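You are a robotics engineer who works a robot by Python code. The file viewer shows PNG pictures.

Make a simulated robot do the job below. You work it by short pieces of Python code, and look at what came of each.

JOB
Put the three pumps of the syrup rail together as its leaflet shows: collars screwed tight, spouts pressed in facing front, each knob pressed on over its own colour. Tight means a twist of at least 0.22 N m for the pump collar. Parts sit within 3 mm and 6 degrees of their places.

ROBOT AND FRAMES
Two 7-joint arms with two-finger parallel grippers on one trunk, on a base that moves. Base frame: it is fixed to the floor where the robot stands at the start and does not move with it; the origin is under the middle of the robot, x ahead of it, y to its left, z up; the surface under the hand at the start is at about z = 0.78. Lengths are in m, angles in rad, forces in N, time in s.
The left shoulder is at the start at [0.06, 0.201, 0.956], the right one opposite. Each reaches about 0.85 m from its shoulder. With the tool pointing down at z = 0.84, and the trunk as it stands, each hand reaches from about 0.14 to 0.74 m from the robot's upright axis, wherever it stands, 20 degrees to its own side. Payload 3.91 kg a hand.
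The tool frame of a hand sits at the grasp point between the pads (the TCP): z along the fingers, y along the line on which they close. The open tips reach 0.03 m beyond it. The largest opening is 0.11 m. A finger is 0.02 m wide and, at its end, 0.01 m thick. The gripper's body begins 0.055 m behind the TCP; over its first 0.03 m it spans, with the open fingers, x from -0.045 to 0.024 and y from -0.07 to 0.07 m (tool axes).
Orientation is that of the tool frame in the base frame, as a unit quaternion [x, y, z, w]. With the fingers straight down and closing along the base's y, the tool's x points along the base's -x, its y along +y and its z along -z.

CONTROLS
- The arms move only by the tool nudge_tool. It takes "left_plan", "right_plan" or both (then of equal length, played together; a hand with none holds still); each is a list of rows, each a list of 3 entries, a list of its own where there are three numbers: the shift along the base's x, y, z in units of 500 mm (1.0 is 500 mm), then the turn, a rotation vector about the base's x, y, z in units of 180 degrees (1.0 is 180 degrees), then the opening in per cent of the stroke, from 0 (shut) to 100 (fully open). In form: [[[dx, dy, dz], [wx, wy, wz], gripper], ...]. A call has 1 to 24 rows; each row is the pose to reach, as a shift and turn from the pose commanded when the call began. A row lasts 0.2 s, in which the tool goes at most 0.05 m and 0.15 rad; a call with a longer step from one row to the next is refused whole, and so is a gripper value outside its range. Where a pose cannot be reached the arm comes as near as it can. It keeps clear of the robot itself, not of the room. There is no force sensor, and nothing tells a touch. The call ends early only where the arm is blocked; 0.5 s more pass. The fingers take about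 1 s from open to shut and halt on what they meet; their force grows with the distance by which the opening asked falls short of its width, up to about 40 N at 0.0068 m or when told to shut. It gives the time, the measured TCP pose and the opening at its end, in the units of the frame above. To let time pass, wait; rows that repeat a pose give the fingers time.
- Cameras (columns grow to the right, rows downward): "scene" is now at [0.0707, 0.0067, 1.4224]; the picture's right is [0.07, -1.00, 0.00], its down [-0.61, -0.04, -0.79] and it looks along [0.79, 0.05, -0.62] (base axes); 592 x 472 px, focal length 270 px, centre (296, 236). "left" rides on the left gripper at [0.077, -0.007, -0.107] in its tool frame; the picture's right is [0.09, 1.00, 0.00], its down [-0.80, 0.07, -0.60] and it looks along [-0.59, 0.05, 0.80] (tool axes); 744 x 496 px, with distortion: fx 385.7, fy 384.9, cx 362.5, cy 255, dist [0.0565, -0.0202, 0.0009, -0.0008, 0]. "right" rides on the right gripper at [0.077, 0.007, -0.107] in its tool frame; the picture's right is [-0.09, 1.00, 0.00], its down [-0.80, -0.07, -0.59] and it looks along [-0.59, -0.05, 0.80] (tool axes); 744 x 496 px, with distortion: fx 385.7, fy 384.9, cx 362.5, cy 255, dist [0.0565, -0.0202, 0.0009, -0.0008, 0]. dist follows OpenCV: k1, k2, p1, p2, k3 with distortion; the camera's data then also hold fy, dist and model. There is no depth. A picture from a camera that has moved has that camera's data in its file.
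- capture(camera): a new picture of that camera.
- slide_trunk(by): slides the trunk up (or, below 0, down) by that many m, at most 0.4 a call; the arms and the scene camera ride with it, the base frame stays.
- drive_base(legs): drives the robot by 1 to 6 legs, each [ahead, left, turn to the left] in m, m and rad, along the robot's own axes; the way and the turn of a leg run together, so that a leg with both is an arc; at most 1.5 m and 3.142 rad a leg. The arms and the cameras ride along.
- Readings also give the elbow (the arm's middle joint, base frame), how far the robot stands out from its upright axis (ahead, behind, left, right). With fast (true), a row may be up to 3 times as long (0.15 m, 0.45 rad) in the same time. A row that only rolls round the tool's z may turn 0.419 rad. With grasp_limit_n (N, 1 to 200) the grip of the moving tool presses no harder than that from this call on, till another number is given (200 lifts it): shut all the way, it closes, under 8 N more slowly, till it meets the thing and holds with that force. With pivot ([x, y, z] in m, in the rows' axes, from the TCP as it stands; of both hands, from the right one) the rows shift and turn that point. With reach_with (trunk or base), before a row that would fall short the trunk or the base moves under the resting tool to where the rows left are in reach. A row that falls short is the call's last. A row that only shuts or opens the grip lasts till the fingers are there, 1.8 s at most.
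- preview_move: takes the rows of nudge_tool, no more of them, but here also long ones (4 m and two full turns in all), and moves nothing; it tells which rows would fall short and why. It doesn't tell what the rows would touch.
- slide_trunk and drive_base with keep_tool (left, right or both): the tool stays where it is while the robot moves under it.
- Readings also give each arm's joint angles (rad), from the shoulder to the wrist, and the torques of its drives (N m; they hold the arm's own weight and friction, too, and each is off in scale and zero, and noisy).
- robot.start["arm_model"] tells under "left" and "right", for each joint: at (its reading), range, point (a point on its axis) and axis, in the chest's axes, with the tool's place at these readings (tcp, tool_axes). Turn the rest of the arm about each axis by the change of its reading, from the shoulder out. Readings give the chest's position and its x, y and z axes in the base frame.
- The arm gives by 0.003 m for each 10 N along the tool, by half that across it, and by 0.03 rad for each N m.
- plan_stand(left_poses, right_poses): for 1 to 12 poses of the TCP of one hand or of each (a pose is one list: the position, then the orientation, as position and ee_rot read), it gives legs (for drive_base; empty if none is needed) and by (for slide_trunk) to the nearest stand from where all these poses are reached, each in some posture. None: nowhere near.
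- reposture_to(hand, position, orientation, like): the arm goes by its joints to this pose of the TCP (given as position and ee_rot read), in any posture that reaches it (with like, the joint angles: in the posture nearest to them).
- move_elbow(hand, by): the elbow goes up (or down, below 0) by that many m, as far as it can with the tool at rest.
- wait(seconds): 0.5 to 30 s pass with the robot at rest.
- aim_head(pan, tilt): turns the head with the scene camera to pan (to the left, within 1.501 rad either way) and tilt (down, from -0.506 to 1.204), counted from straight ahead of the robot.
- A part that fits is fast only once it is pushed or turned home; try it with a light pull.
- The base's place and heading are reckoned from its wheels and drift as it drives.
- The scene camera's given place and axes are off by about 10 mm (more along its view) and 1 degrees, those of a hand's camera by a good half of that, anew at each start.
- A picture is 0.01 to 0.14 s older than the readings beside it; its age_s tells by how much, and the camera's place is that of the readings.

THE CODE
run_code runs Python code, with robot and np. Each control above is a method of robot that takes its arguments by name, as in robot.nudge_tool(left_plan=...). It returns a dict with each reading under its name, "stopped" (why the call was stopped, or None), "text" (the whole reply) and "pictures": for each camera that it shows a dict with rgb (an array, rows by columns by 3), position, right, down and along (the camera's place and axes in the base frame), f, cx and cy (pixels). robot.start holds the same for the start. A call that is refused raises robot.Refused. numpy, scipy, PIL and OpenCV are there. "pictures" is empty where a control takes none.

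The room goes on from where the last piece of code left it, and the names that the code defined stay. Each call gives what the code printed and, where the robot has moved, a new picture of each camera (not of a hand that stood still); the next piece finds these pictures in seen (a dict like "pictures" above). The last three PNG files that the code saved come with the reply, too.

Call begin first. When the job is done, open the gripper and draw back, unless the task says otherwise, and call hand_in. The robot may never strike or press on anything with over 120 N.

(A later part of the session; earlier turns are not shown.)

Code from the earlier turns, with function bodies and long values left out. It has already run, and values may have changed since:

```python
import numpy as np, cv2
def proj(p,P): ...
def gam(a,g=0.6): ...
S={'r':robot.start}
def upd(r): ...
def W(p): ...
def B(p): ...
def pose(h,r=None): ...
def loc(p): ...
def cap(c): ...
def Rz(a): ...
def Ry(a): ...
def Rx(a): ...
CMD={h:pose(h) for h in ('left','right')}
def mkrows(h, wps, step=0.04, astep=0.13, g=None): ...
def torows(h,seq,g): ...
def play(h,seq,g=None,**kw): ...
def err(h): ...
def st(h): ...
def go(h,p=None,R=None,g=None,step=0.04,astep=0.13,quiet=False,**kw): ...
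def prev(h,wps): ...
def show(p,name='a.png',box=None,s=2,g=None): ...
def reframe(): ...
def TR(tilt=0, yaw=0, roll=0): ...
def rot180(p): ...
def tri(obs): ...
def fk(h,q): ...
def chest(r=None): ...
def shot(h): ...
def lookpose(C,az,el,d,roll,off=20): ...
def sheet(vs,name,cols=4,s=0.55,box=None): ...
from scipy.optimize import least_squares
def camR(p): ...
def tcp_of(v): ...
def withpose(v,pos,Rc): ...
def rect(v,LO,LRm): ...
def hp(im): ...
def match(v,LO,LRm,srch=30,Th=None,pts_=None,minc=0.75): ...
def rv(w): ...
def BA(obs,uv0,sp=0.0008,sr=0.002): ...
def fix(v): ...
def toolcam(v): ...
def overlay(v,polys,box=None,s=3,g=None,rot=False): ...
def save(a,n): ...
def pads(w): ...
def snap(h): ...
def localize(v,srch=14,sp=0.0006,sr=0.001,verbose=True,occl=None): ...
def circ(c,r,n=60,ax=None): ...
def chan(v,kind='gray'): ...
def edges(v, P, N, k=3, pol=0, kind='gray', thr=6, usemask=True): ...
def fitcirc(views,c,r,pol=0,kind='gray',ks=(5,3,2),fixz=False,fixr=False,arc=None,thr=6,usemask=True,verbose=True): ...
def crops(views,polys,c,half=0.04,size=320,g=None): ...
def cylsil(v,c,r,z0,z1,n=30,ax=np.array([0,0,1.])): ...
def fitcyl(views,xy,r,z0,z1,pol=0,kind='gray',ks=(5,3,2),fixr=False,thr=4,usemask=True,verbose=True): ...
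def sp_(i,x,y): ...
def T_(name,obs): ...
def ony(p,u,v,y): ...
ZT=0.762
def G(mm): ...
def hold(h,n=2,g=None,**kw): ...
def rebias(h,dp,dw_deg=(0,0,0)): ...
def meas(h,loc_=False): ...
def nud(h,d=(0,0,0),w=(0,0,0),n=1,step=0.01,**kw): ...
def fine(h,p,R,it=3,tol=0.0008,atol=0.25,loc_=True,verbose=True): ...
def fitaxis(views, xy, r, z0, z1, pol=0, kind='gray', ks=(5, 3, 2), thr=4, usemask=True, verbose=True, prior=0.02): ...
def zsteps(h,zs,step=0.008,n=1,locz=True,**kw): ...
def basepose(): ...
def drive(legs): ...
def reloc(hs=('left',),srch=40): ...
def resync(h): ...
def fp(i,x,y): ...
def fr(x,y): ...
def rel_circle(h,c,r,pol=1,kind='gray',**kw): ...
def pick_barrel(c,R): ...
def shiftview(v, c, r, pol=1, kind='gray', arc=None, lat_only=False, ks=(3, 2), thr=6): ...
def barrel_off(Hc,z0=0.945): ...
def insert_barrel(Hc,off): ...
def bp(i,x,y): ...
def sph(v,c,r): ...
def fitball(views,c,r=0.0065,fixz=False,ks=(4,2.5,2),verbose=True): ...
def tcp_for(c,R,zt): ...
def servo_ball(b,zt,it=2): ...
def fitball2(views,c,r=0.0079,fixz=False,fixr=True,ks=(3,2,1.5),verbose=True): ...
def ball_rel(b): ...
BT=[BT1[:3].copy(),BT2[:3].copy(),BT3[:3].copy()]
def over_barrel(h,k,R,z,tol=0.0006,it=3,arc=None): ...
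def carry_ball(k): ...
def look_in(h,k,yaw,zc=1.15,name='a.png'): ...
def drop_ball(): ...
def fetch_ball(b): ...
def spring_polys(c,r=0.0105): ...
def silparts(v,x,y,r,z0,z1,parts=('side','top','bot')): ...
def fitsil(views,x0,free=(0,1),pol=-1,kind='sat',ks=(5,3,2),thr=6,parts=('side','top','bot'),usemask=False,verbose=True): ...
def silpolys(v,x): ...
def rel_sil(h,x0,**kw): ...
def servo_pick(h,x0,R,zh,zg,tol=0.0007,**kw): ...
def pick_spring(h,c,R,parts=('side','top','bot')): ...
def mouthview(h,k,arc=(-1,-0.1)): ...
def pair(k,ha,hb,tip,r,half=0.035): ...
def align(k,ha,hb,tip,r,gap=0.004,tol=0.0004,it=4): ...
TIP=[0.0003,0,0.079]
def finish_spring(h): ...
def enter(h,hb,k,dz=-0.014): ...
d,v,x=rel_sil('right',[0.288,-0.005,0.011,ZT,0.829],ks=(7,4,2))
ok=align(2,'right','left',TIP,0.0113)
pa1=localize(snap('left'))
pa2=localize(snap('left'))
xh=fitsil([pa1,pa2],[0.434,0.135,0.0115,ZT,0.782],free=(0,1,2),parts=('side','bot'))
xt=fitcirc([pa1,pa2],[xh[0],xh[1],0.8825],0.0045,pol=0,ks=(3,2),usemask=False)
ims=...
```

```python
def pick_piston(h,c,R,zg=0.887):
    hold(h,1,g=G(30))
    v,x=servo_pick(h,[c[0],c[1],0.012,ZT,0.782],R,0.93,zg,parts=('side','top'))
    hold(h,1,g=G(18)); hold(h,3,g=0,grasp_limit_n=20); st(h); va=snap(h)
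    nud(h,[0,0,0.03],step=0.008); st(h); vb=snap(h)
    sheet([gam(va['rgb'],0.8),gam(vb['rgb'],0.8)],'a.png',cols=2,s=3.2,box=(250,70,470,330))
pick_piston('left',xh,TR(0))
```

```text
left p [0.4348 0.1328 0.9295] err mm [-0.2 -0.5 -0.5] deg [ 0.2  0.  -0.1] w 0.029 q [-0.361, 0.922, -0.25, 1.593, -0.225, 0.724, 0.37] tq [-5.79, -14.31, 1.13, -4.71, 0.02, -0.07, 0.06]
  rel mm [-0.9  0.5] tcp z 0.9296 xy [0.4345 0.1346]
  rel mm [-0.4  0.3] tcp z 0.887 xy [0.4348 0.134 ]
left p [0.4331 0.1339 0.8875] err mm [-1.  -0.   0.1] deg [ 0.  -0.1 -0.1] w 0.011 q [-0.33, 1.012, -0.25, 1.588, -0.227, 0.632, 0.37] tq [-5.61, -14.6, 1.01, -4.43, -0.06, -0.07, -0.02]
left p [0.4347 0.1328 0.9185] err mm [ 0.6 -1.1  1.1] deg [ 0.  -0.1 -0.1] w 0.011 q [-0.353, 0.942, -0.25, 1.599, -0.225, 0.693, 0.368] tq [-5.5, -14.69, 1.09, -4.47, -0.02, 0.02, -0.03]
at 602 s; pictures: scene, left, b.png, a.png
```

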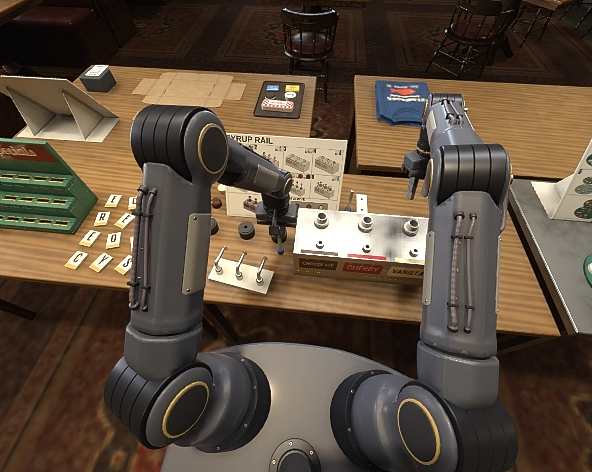

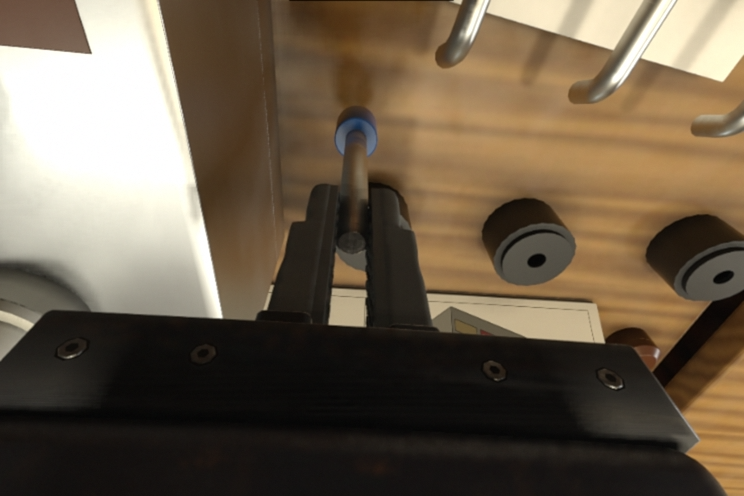

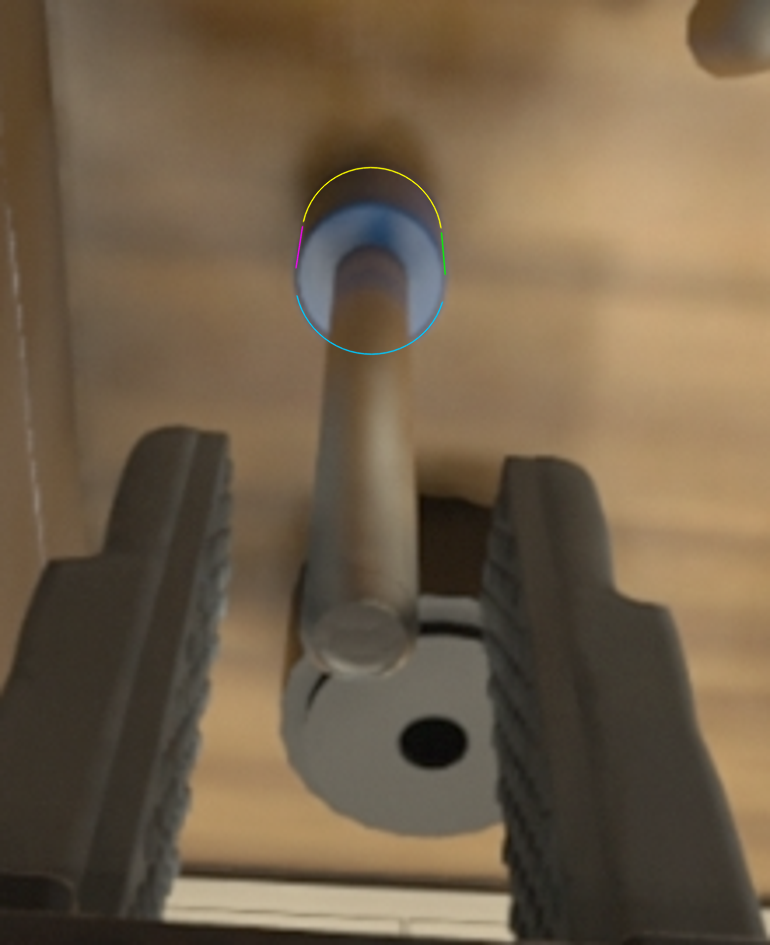

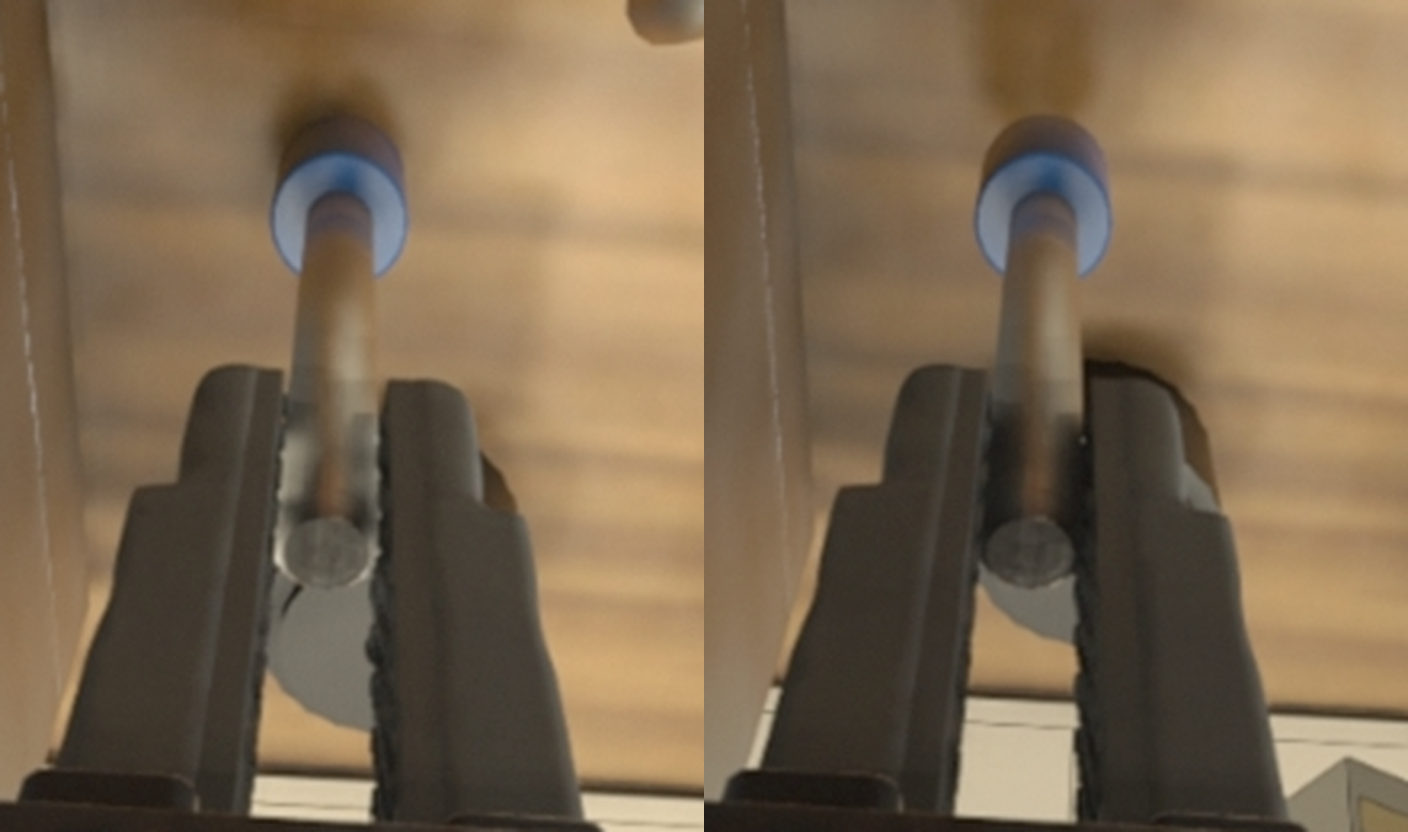

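```python
import inspect
st('left'); st('right')
print(BT)
```

```text
left p [0.4347 0.1328 0.9185] err mm [ 0.6 -1.1  1.1] deg [ 0.  -0.1 -0.1] w 0.011 q [-0.353, 0.942, -0.25, 1.599, -0.225, 0.693, 0.368] tq [-5.5, -14.69, 1.09, -4.47, -0.02, 0.02, -0.03]
right p [ 0.5382 -0.2505  1.0381] err mm [-0.4  0.2 -1.4] deg [-0.2 -0.2  0.1] w 0.0319 q [-0.187, 1.091, -0.66, 0.763, 0.11, 1.546, -0.518] tq [-9.61, -15.46, -0.84, -4.6, -0.09, 0.3, -0.01]
[array([0.4826, 0.0082, 0.9471]), array([ 0.4831, -0.1258,  0.9471]), array([ 0.486 , -0.2604,  0.9471])]
at 602 s; pictures: none, as the robot has not moved
```

```python
nud('right',[0,0,0.06],step=0.03,n=0,g=100)
go('right',[0.42,-0.2,1.09],TR(30,60),quiet=True); go('right',[0.44,-0.15,1.045],TR(47,70))
go('left',[0.4347,0.133,1.105],TR(0),step=0.03,quiet=True)
go('left',[BT[0][0],BT[0][1],1.10],TR(0,0,-15),step=0.03); hold('left',1)
go('left',[BT[0][0],BT[0][1],1.085],TR(0,0,-15),step=0.01); hold('left',1)
off,va,vb,xa,xb=pair(0,'left','right',[0.0003,0,0.125],0.012)
```

```text
right p [ 0.441  -0.1499  1.046 ] err mm [1.  0.1 1. ] deg [ 0.  -0.1 -0.3] w 0.1102 q [0.155, 0.552, -0.098, 1.756, 0.763, 0.819, -2.03] tq [-6.04, -11.24, 2.07, -3.26, 0.4, 0.41, -0.01]
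left p [0.4844 0.0079 1.1009] err mm [ 1.8 -0.3  0.9] deg [0.1 0.1 0.1] w 0.011 q [-0.55, 0.937, -0.134, 1.042, -0.211, 1.33, 0.265] tq [-5.48, -16.09, 1.38, -6.45, -0.04, -0.12, -0.06]
left p [0.4837 0.0074 1.085 ] err mm [ 1.1 -0.8  0. ] deg [0.2 0.1 0.1] w 0.011 q [-0.545, 0.951, -0.134, 1.066, -0.213, 1.292, 0.269] tq [-5.6, -16.62, 1.22, -6.64, 0.02, -0.04, 0.03]
left n 60 mouth [0.4819 0.0099] d [-0.6  1.7] tcp [0.4843 0.0091 1.0854]
right n 110 mouth [0.4826 0.01  ] d [0.  1.8] tcp [ 0.4415 -0.1498  1.046 ]
own-camera offset mm [ 1.74 -0.68] gap 13.3
at 612 s; pictures: scene, right, left, a.png
```

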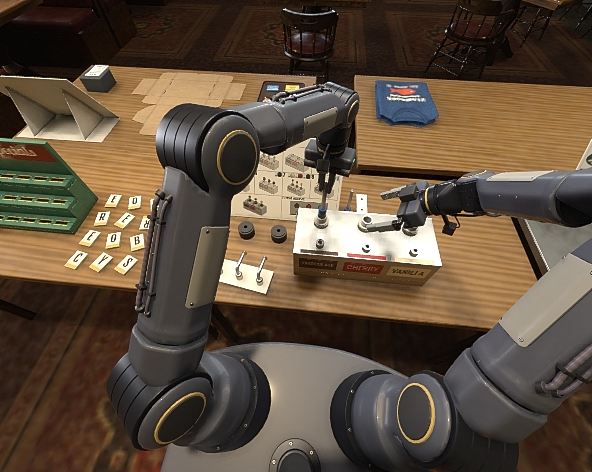

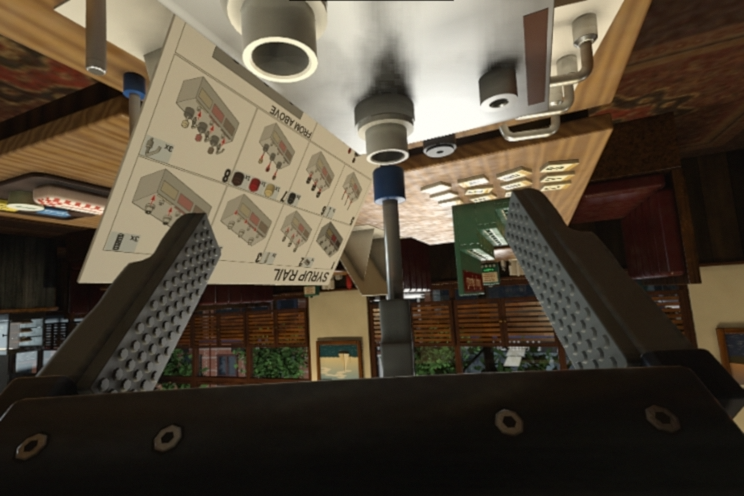

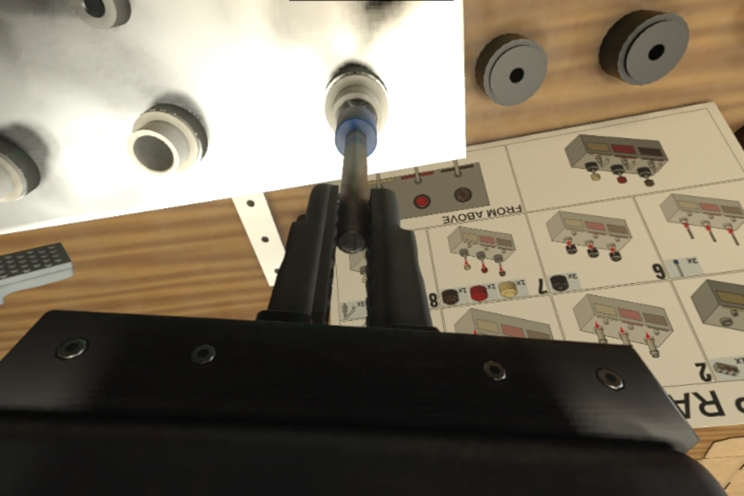

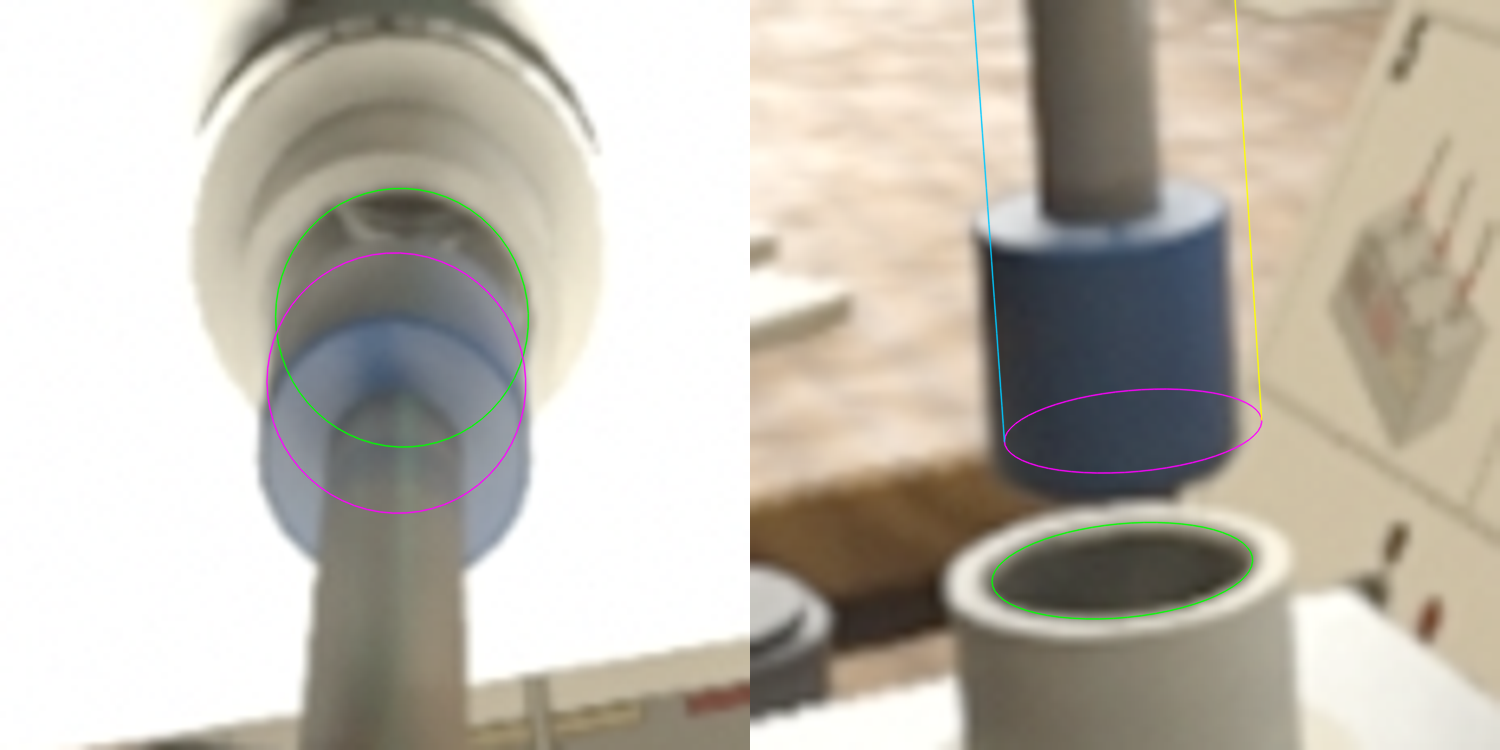

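```python
def latoff(v,c,r,z0,z1,pol=-1,kind='gray',ks=(6,4,2),thr=4):
    # lateral position of a vertical cylinder in one view (depth fixed); returns lateral unit vector, lateral coordinate, radius
    c=np.array(c[:2],float); d=c-v['position'][:2]; d/=np.linalg.norm(d); s=np.array([-d[1],d[0]]); x=np.array([0.,r])
    for k in ks:
        E=[]
        for j,(P,N) in enumerate(cylsil(v,[*(c+x[0]*s),0],x[1],z0,z1)):
            i,px,n=edges(v,P,N,k,pol,kind,thr,False)
            if len(i)>4: E.append((j,i,px,n))
        assert len(E)==2
        f=lambda y: np.concatenate([((proj(v,cylsil(v,[*(c+y[0]*s),0],y[1],z0,z1)[j][0][i])[0]-px)*n).sum(1) for j,i,px,n in E])
        x=least_squares(f,x,loss='cauchy',f_scale=0.4,x_scale=0.001).x
    return s,c+x[0]*s,x[1],[len(e[1]) for e in E]
c=va['tp']+va['tR']@[0.0003,0,0.125]
print(c)
for kind,pol in (('gray',1),('sat',-1)):
    try:
        s,cb,r,n=latoff(vb,xb[:2],0.012,c[2]+0.002,c[2]+0.015,pol,kind); print('side',kind,((cb-xb[:2])@s*1000).round(2),s.round(2),round(r*2000,2),n)
    except Exception as e: print(kind,'fail',e)
x=fitcirc([va],c+[0,0,0.018],0.012,pol=1,usemask=False,fixr=True,arc=(1,-0.5)); print((x[:3]-c).round(4))
x2=fitcirc([va,vb],c+[-0.001,0,0.018],0.012,pol=0,usemask=False,fixr=True,arc=(1,-0.3)); print((x2[:3]-c).round(4))
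sheet(crops([va],[circ(x[:3],0.012),circ(x2[:3],0.012)],BT[0]+[0,0,0.02],0.03,750,0.9)+[np.ascontiguousarray(i[::-1,::-1]) for i in crops([vb],[circ(x[:3],0.012),circ(x2[:3],0.012)],BT[0]+[0,0,0.02],0.03,750,0.6)],'a.png',cols=2,s=1)
```

```text
[0.4837 0.0092 0.9604]
side gray -0.14 [-0.95  0.32] 23.35 [30, 30]
side sat -0.46 [-0.95  0.32] 20.5 [30, 30]
c [0.4834 0.0094 0.9794] dia mm 24.0 [(38, 0.12)]
[-0.0003  0.0002  0.019 ]
c [0.4844 0.0091 0.9771] dia mm 24.0 [(32, 0.12), (26, 0.95)]
[ 0.0007 -0.0001  0.0167]
at 612 s; pictures: a.png
```

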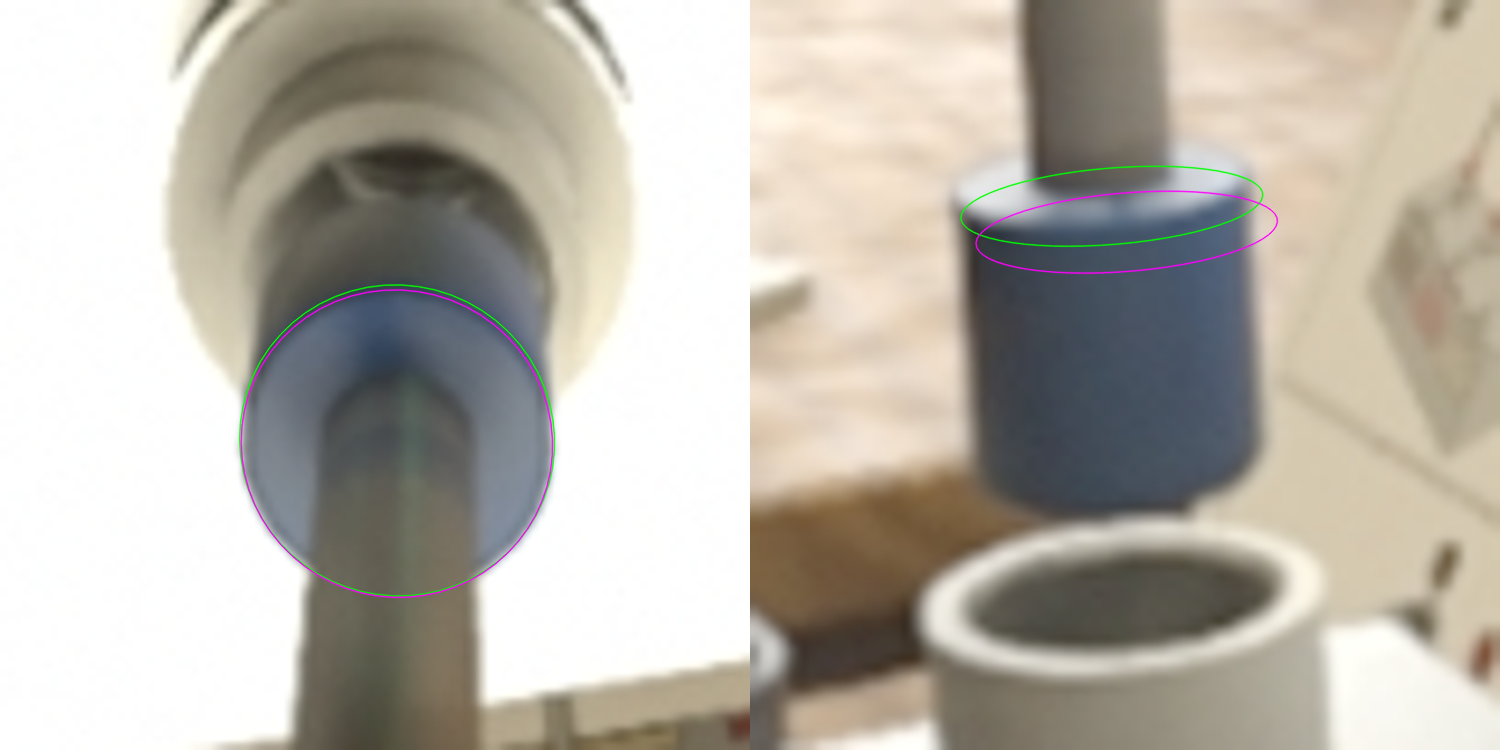

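```python
def pair2(k,ha,hb,tipz=0.127,hl=0.022):
    va,xa=mouthview(ha,k); vb=localize(snap(hb),verbose=False)
    xb=fitcirc([vb],BT[k],0.0122,pol=1,fixz=True,fixr=True,usemask=False,verbose=False,ks=(4,3,2))
    c=va['tp']+va['tR']@[0,0,tipz]
    xh=fitcirc([va],c+[0,0,hl-0.001],0.012,pol=1,usemask=False,fixr=True,arc=(1,-0.5),verbose=False)
    d=xh[:2]-va['position'][:2]; d/=np.linalg.norm(d); sa=np.array([-d[1],d[0]]); la=(xh[:2]-xa[:2])@sa
    sb,cb,r,n=latoff(vb,xb[:2],0.012,c[2]+0.004,c[2]+0.017,1,'gray'); lb=(cb-xb[:2])@sb
    off=np.linalg.solve(np.array([sa,sb]),[la,lb])
    print('lat own %.2f side %.2f (dia %.1f)'%(la*1000,lb*1000,r*2000),n,'off mm',(off*1000).round(2),'gap %.1f'%((c[2]-BT[k][2])*1000))
    cc=np.array([*(xb[:2]+off),c[2]])
    sheet(crops([va],[circ(xa[:3],0.0122),circ(xh[:3],0.012)],BT[k]+[0,0,0.012],0.03,750,0.9)+[np.ascontiguousarray(i[::-1,::-1]) for i in crops([vb],[circ(xb[:3],0.0122),circ(cc,0.012)]+[P for P,N in cylsil(vb,cc,0.012,0,hl)],BT[k]+[0,0,0.012],0.03,750,0.7)],'a.png',cols=2,s=1)
    return off,c[2]-BT[k][2]
nud('left',[0,0,-0.007],step=0.004,n=2)
off,gap=pair2(0,'left','right')
```

```text
left n 58 mouth [0.4815 0.0099] d [-1.   1.7] tcp [0.4843 0.0098 1.0781]
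lat own 0.69 side 0.05 (dia 23.2) [30, 30] off mm [0.17 0.67] gap 4.0
at 613 s; pictures: scene, left, a.png
```

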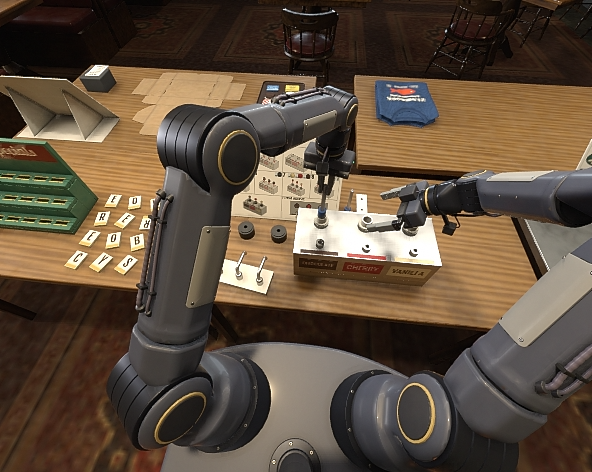

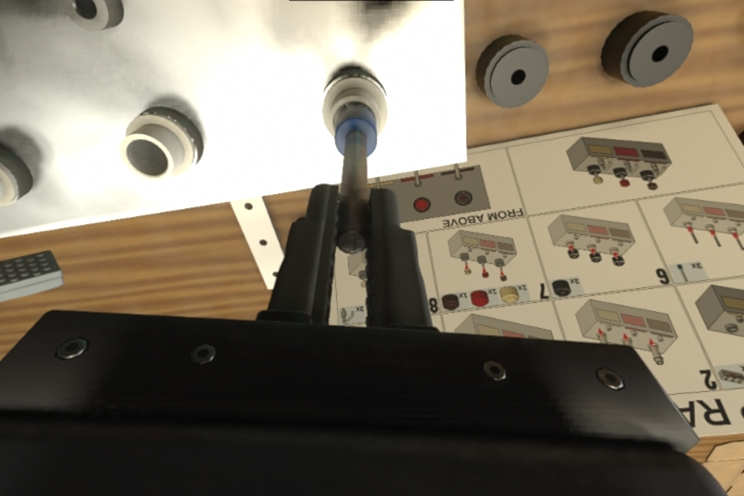

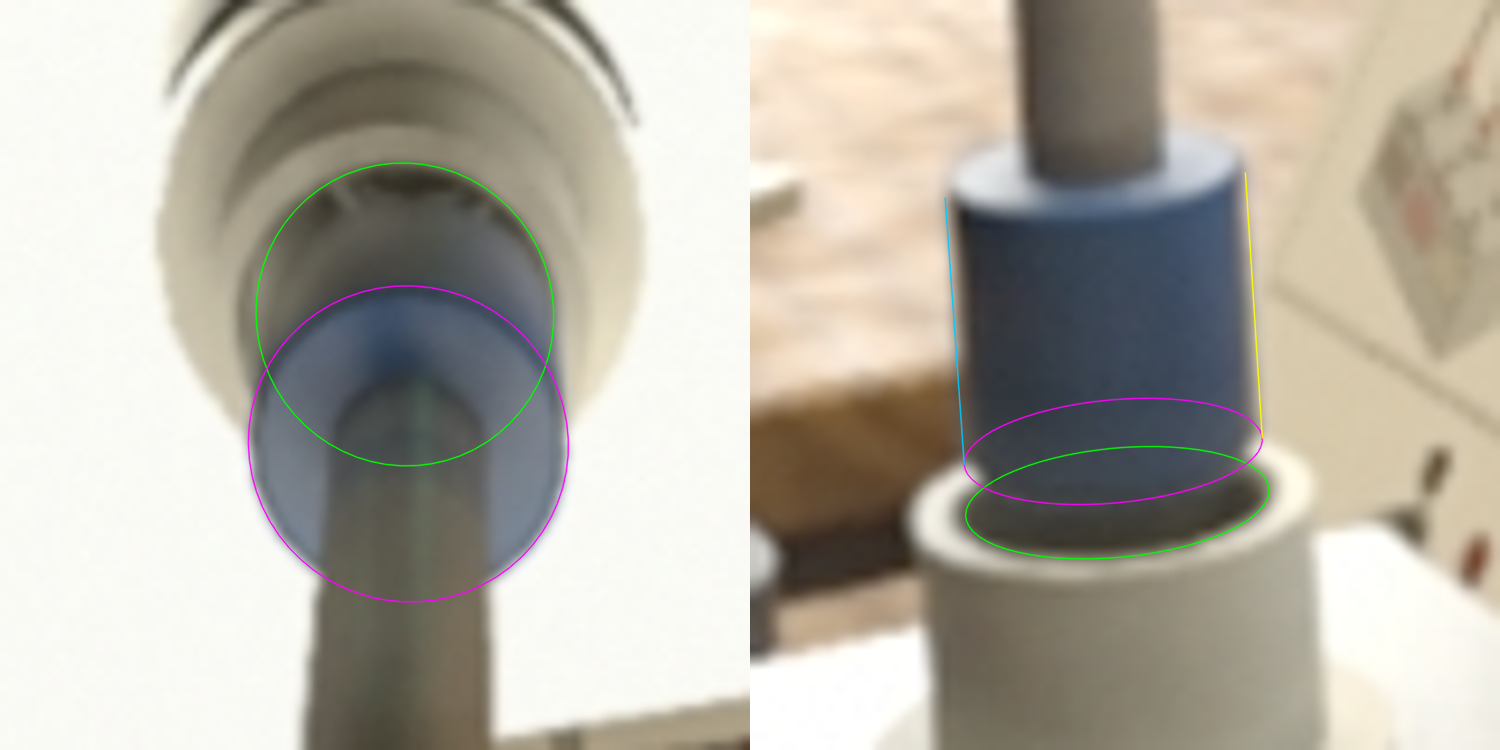

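```python
nud('left',[-0.0002,-0.0008,0],n=2)
z0=CMD['left'][0][2]; print(z0)
zsteps('left',[z0-0.005,z0-0.010,z0-0.016],step=0.003)
va=snap('left'); vb=snap('right')
sheet(crops([va],[],BT[0]+[0,0,0.015],0.035,750,0.7)+[np.ascontiguousarray(i[::-1,::-1]) for i in crops([vb],[],BT[0]+[0,0,0.02],0.035,750,0.7)],'b.png',cols=2,s=1)
```

```text
1.078
cmd z 1.0730 meas [0.4838 0.0095 1.0735] lag mm 0.5 n 57 tq [-5.59, -15.6, 1.11, -7.01, -0.03, -0.08, -0.01] w 0.011
cmd z 1.0680 meas [0.4837 0.0084 1.0682] lag mm 0.2 n 53 tq [-5.66, -15.67, 1.26, -6.54, -0.01, -0.08, -0.05] w 0.011
cmd z 1.0620 meas [0.4839 0.0086 1.062 ] lag mm -0.0 n 48 tq [-5.76, -16.17, 1.47, -6.42, -0.05, -0.06, 0.05] w 0.011
at 616 s; pictures: scene, left, b.png
```

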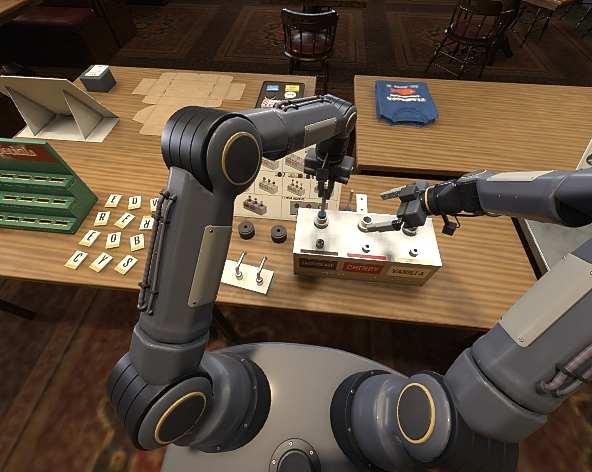

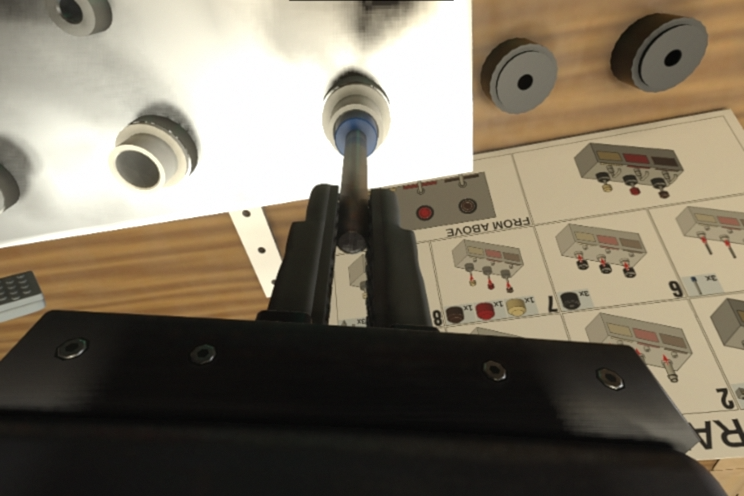

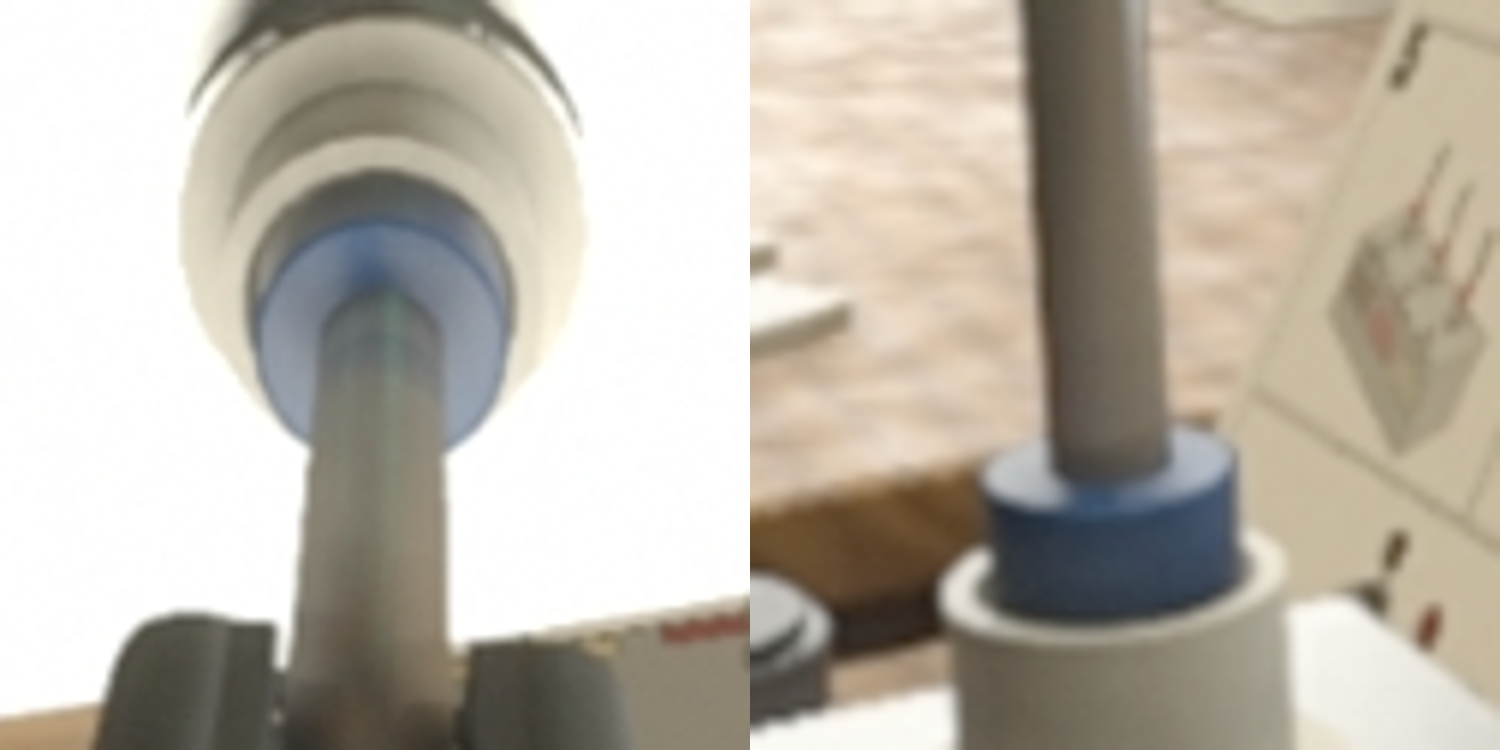

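```python
zsteps('left',[1.05,1.038,1.028,1.02,1.014],step=0.005)
va=snap('left'); vb=snap('right')
sheet(crops([va],[],BT[0]+[0,0,0.015],0.045,750,0.7)+[np.ascontiguousarray(i[::-1,::-1]) for i in crops([vb],[],BT[0]+[0,0,0.03],0.055,750,0.7)],'b.png',cols=2,s=1)
```

```text
cmd z 1.0500 meas [0.4829 0.0088 1.0493] lag mm -0.7 n 42 tq [-5.85, -16.21, 1.23, -6.66, -0.04, -0.1, 0.05] w 0.011
cmd z 1.0380 meas [0.4833 0.0084 1.0382] lag mm 0.2 n 31 tq [-5.84, -16.18, 1.4, -6.57, 0.02, -0.09, -0.06] w 0.011
cmd z 1.0280 meas [0.483  0.0084 1.0277] lag mm -0.3 n 30 tq [-5.82, -16.46, 1.17, -6.39, -0.05, -0.08, 0.03] w 0.011
cmd z 1.0200 meas [0.4829 0.0084 1.0199] lag mm -0.1 n 28 tq [-5.85, -15.93, 1.46, -6.73, 0.0, -0.07, -0.02] w 0.011
cmd z 1.0140 meas [0.4824 0.0086 1.0146] lag mm 0.6 n 27 tq [-5.7, -16.4, 1.34, -6.21, -0.06, -0.12, 0.03] w 0.011
at 620 s; pictures: scene, left, b.png
```

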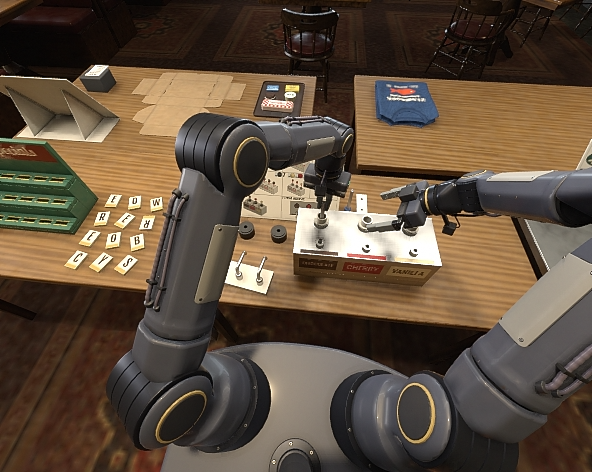

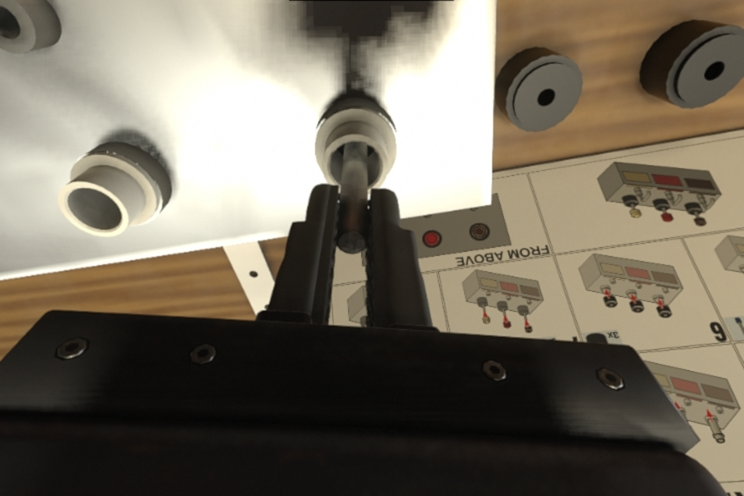

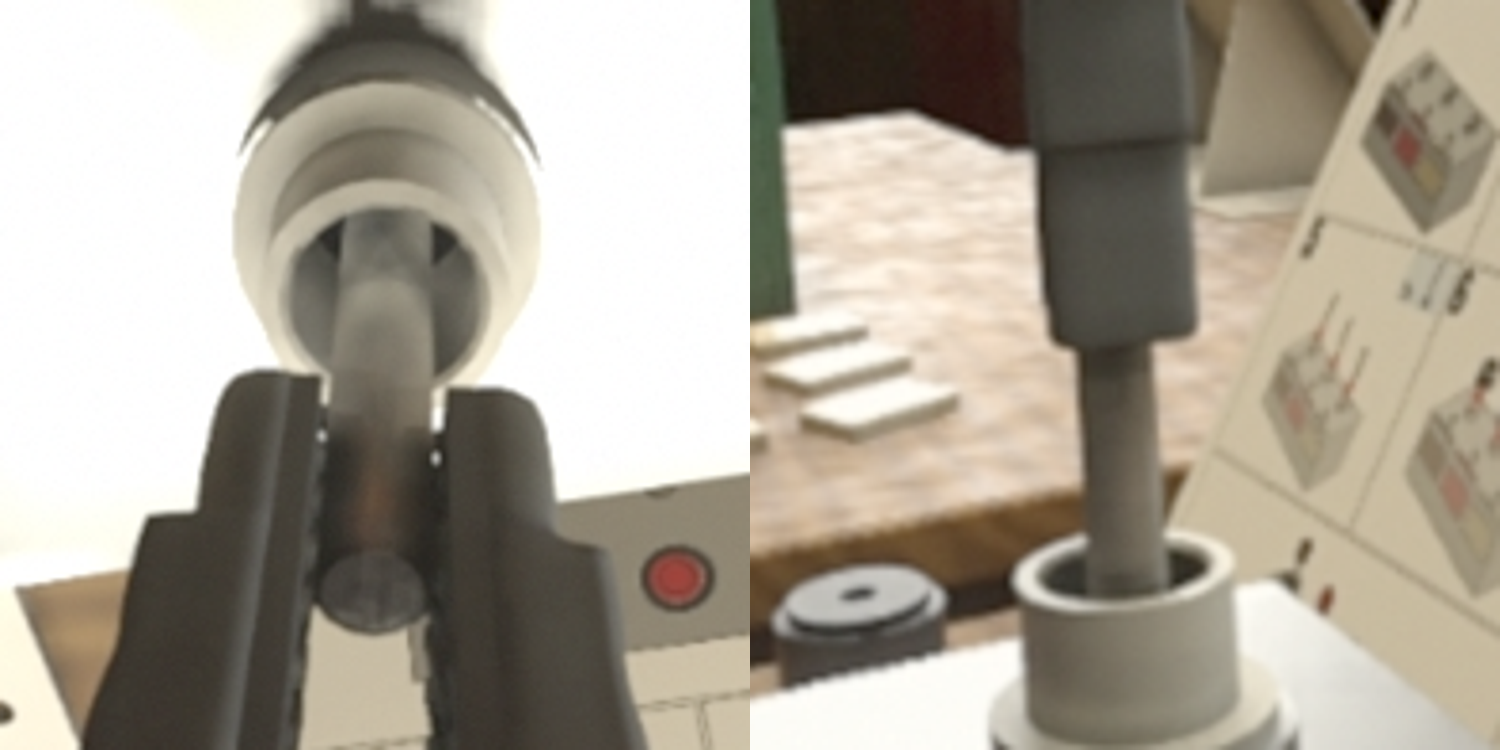

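```python
def seek(h,zmin,dz=0.003,lagmax=0.0014,locz=True):
    lags=[]
    while CMD[h][0][2]-dz>=zmin-1e-6:
        nud(h,[0,0,-dz],step=0.003,n=1)
        pm,Rm,v=meas(h,locz); z=CMD[h][0][2]; tq=S['r'][h+'_joint torques']; lag=pm[2]-z
        print('cmd z %.4f'%z,'meas',pm.round(4),'lag %.1f'%(lag*1000),'n',v.get('n',0),'tq',tq,'w',S['r'][h+'_grip_width'])
        if lag>lagmax: return True,v
    return False,v
ok,v=seek('left',1.002)
va=snap('left'); vb=snap('right')
sheet(crops([va],[],BT[0]+[0,0,0.025],0.045,750,0.7)+[np.ascontiguousarray(i[::-1,::-1]) for i in crops([vb],[],BT[0]+[0,0,0.03],0.055,750,0.7)],'b.png',cols=2,s=1)
```

```text
cmd z 1.0110 meas [0.4832 0.0082 1.0137] lag 2.7 n 27 tq [-5.21, -14.08, 1.19, -5.34, -0.02, -0.13, -0.02] w 0.011
at 620 s; pictures: scene, b.png
```

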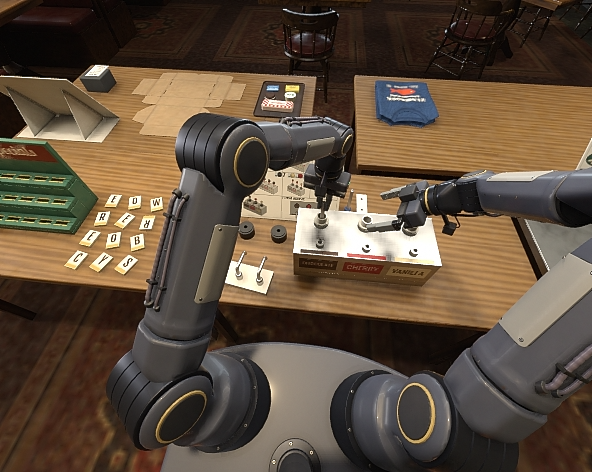

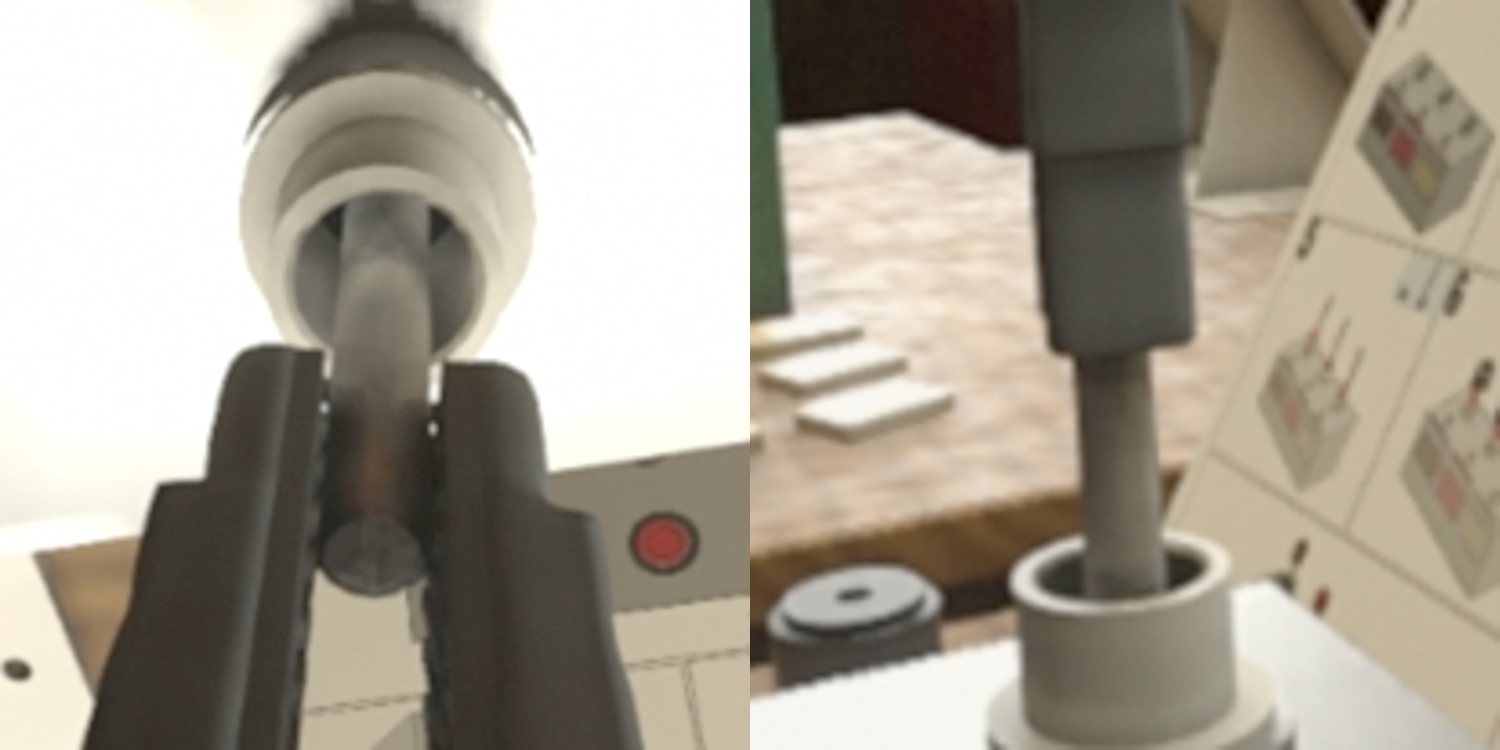

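```python
nud('left',[0,0,0.002],n=1)
hold('left',3,g=G(36)); nud('left',[0,0,0.07],step=0.02,n=1); st('left')
va=localize(snap('left')); vb=localize(snap('right'))
xr=fitaxis([va,vb],BT[0][:2],0.006,0.955,1.003,usemask=False)
top=np.array([xr[0]+xr[2]*0.054,xr[1]+xr[3]*0.054,1.009])
sheet(crops([va],[circ(top,0.006)],BT[0]+[0,0,0.035],0.045,750,0.7)+[np.ascontiguousarray(i[::-1,::-1]) for i in crops([vb],[circ(top,0.006)],BT[0]+[0,0,0.03],0.055,750,0.7)],'b.png',cols=2,s=1)
```

```text
left p [0.4832 0.0079 1.0848] err mm [0.8 0.4 1.8] deg [0.1 0.1 0.1] w 0.0358 q [-0.546, 0.948, -0.134, 1.075, -0.213, 1.286, 0.271] tq [-6.27, -16.3, 1.32, -6.35, -0.02, 0.08, 0.03]
loc n 59 d mm [1.59 0.23 0.52] deg [ 0.02 -0.03 -0.05] res 0.06
loc n 111 d mm [0.29 0.96 0.25] deg [ 0.06 -0.01  0.01] res 0.08
axis xy [0.481  0.0094] tilt deg [ 0.18 -0.01] dia 11.61 [(35, 0.2), (31, 0.26), (37, 0.12), (19, 0.11)]
at 624 s; pictures: scene, left, b.png
```

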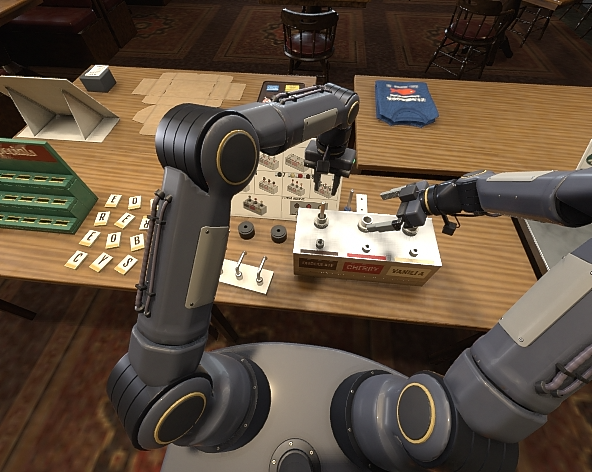

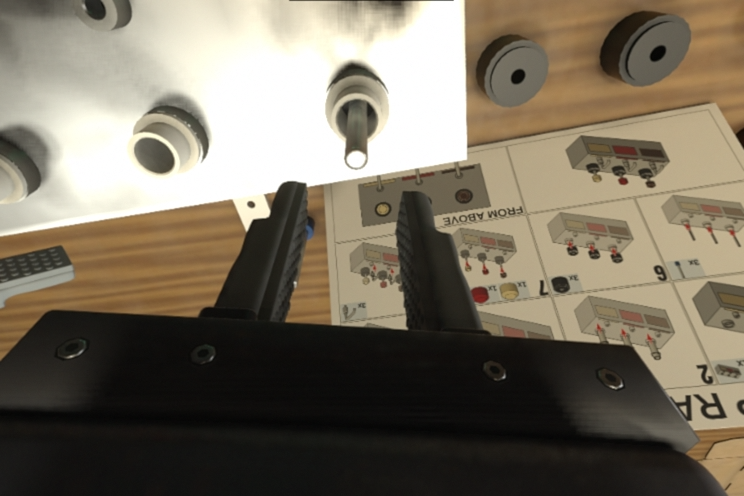

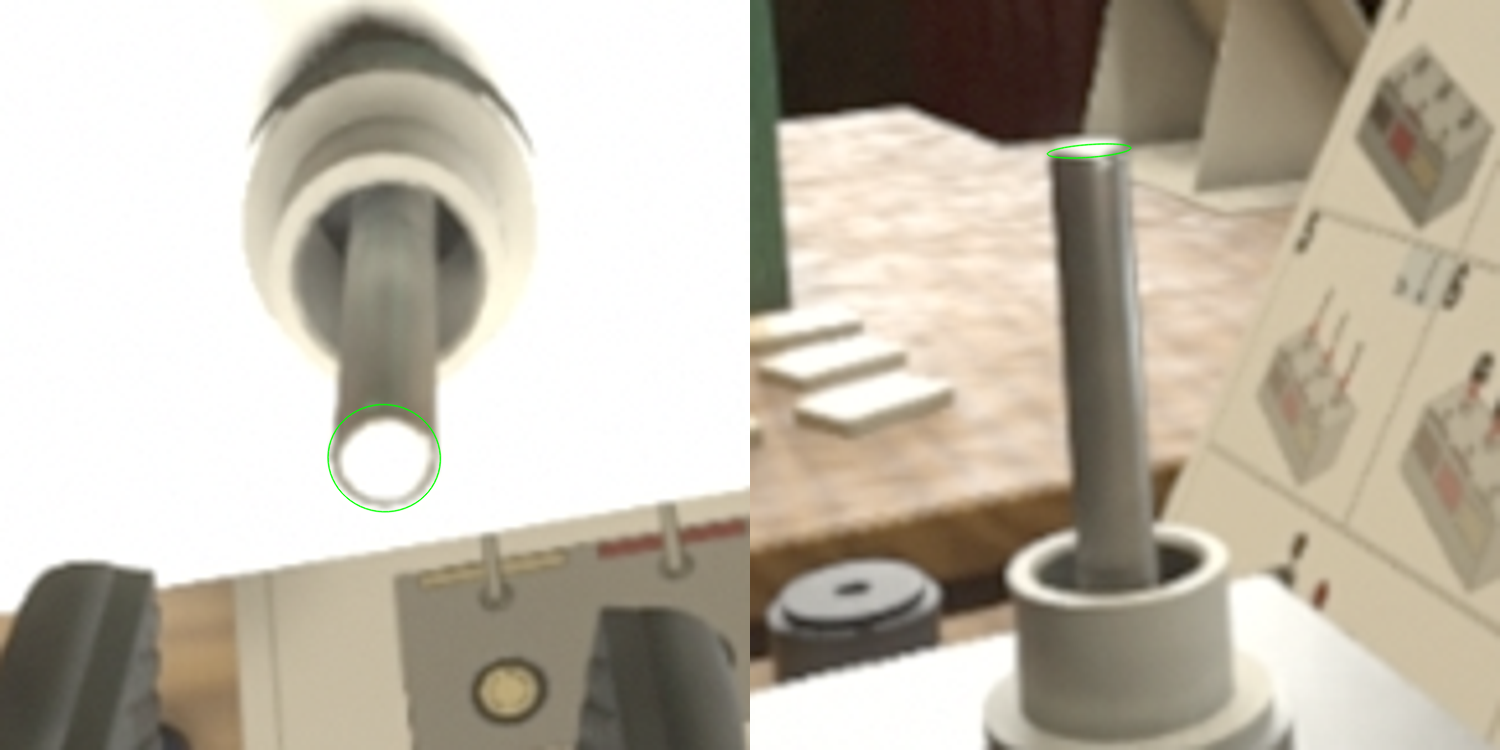

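```python
ROD=[np.array([0.481,0.0094,1.009]),None,None]
go('left',[0.46,0.03,1.13],TR(0),quiet=True); go('left',[0.33,0.18,1.13],TR(0),g=G(60))
go('right',[0.42,-0.22,1.12],TR(30,50),quiet=True); go('right',[0.30,-0.36,1.13],TR(0))
p1,R1=basepose(); print(p1)
d=np.array([0.151,0.066])-p1[:2]; d=R1[:2,:2].T@d
drive([[float(d[0]),float(d[1]),0]]); reloc(); resync('left'); resync('right')
```

```text
left p [0.3286 0.1802 1.1325] err mm [-1.4  0.2  2.5] deg [ 0.  -0.1  0.1] w 0.06 q [-0.539, 0.276, -0.271, 1.843, -0.291, 1.143, 0.407] tq [-3.14, -6.62, 1.64, -6.31, -0.04, 0.08, -0.02]
right p [ 0.3003 -0.3596  1.1291] err mm [ 0.3  0.4 -0.9] deg [-0.2 -0.2 -0.1] w 0.1102 q [-0.286, 0.108, -0.67, 1.791, -0.284, 1.141, -0.269] tq [-4.05, -3.6, 1.81, -4.77, 0.01, 0.02, -0.05]
[-0.0715  0.0243  0.    ]
base [0.1569 0.0667 0.    ] 0.35 chest z 1.1437
loc n 93 d mm [-2.44  1.18  0.84] deg [-0.11  0.01  0.21] res 0.07
loc n 90 d mm [-0.05 -0.02  0.01] deg [ 0.   -0.01  0.  ] res 0.05
dz 0.0008446826497918725
reloc yaw 0.21 base [0.155  0.0664 0.    ] 0.56
resync left [ 0.3 -0.4  1.7]
resync right [ 1.5  0.2 -0.4]
at 632 s; pictures: scene, right, left
```

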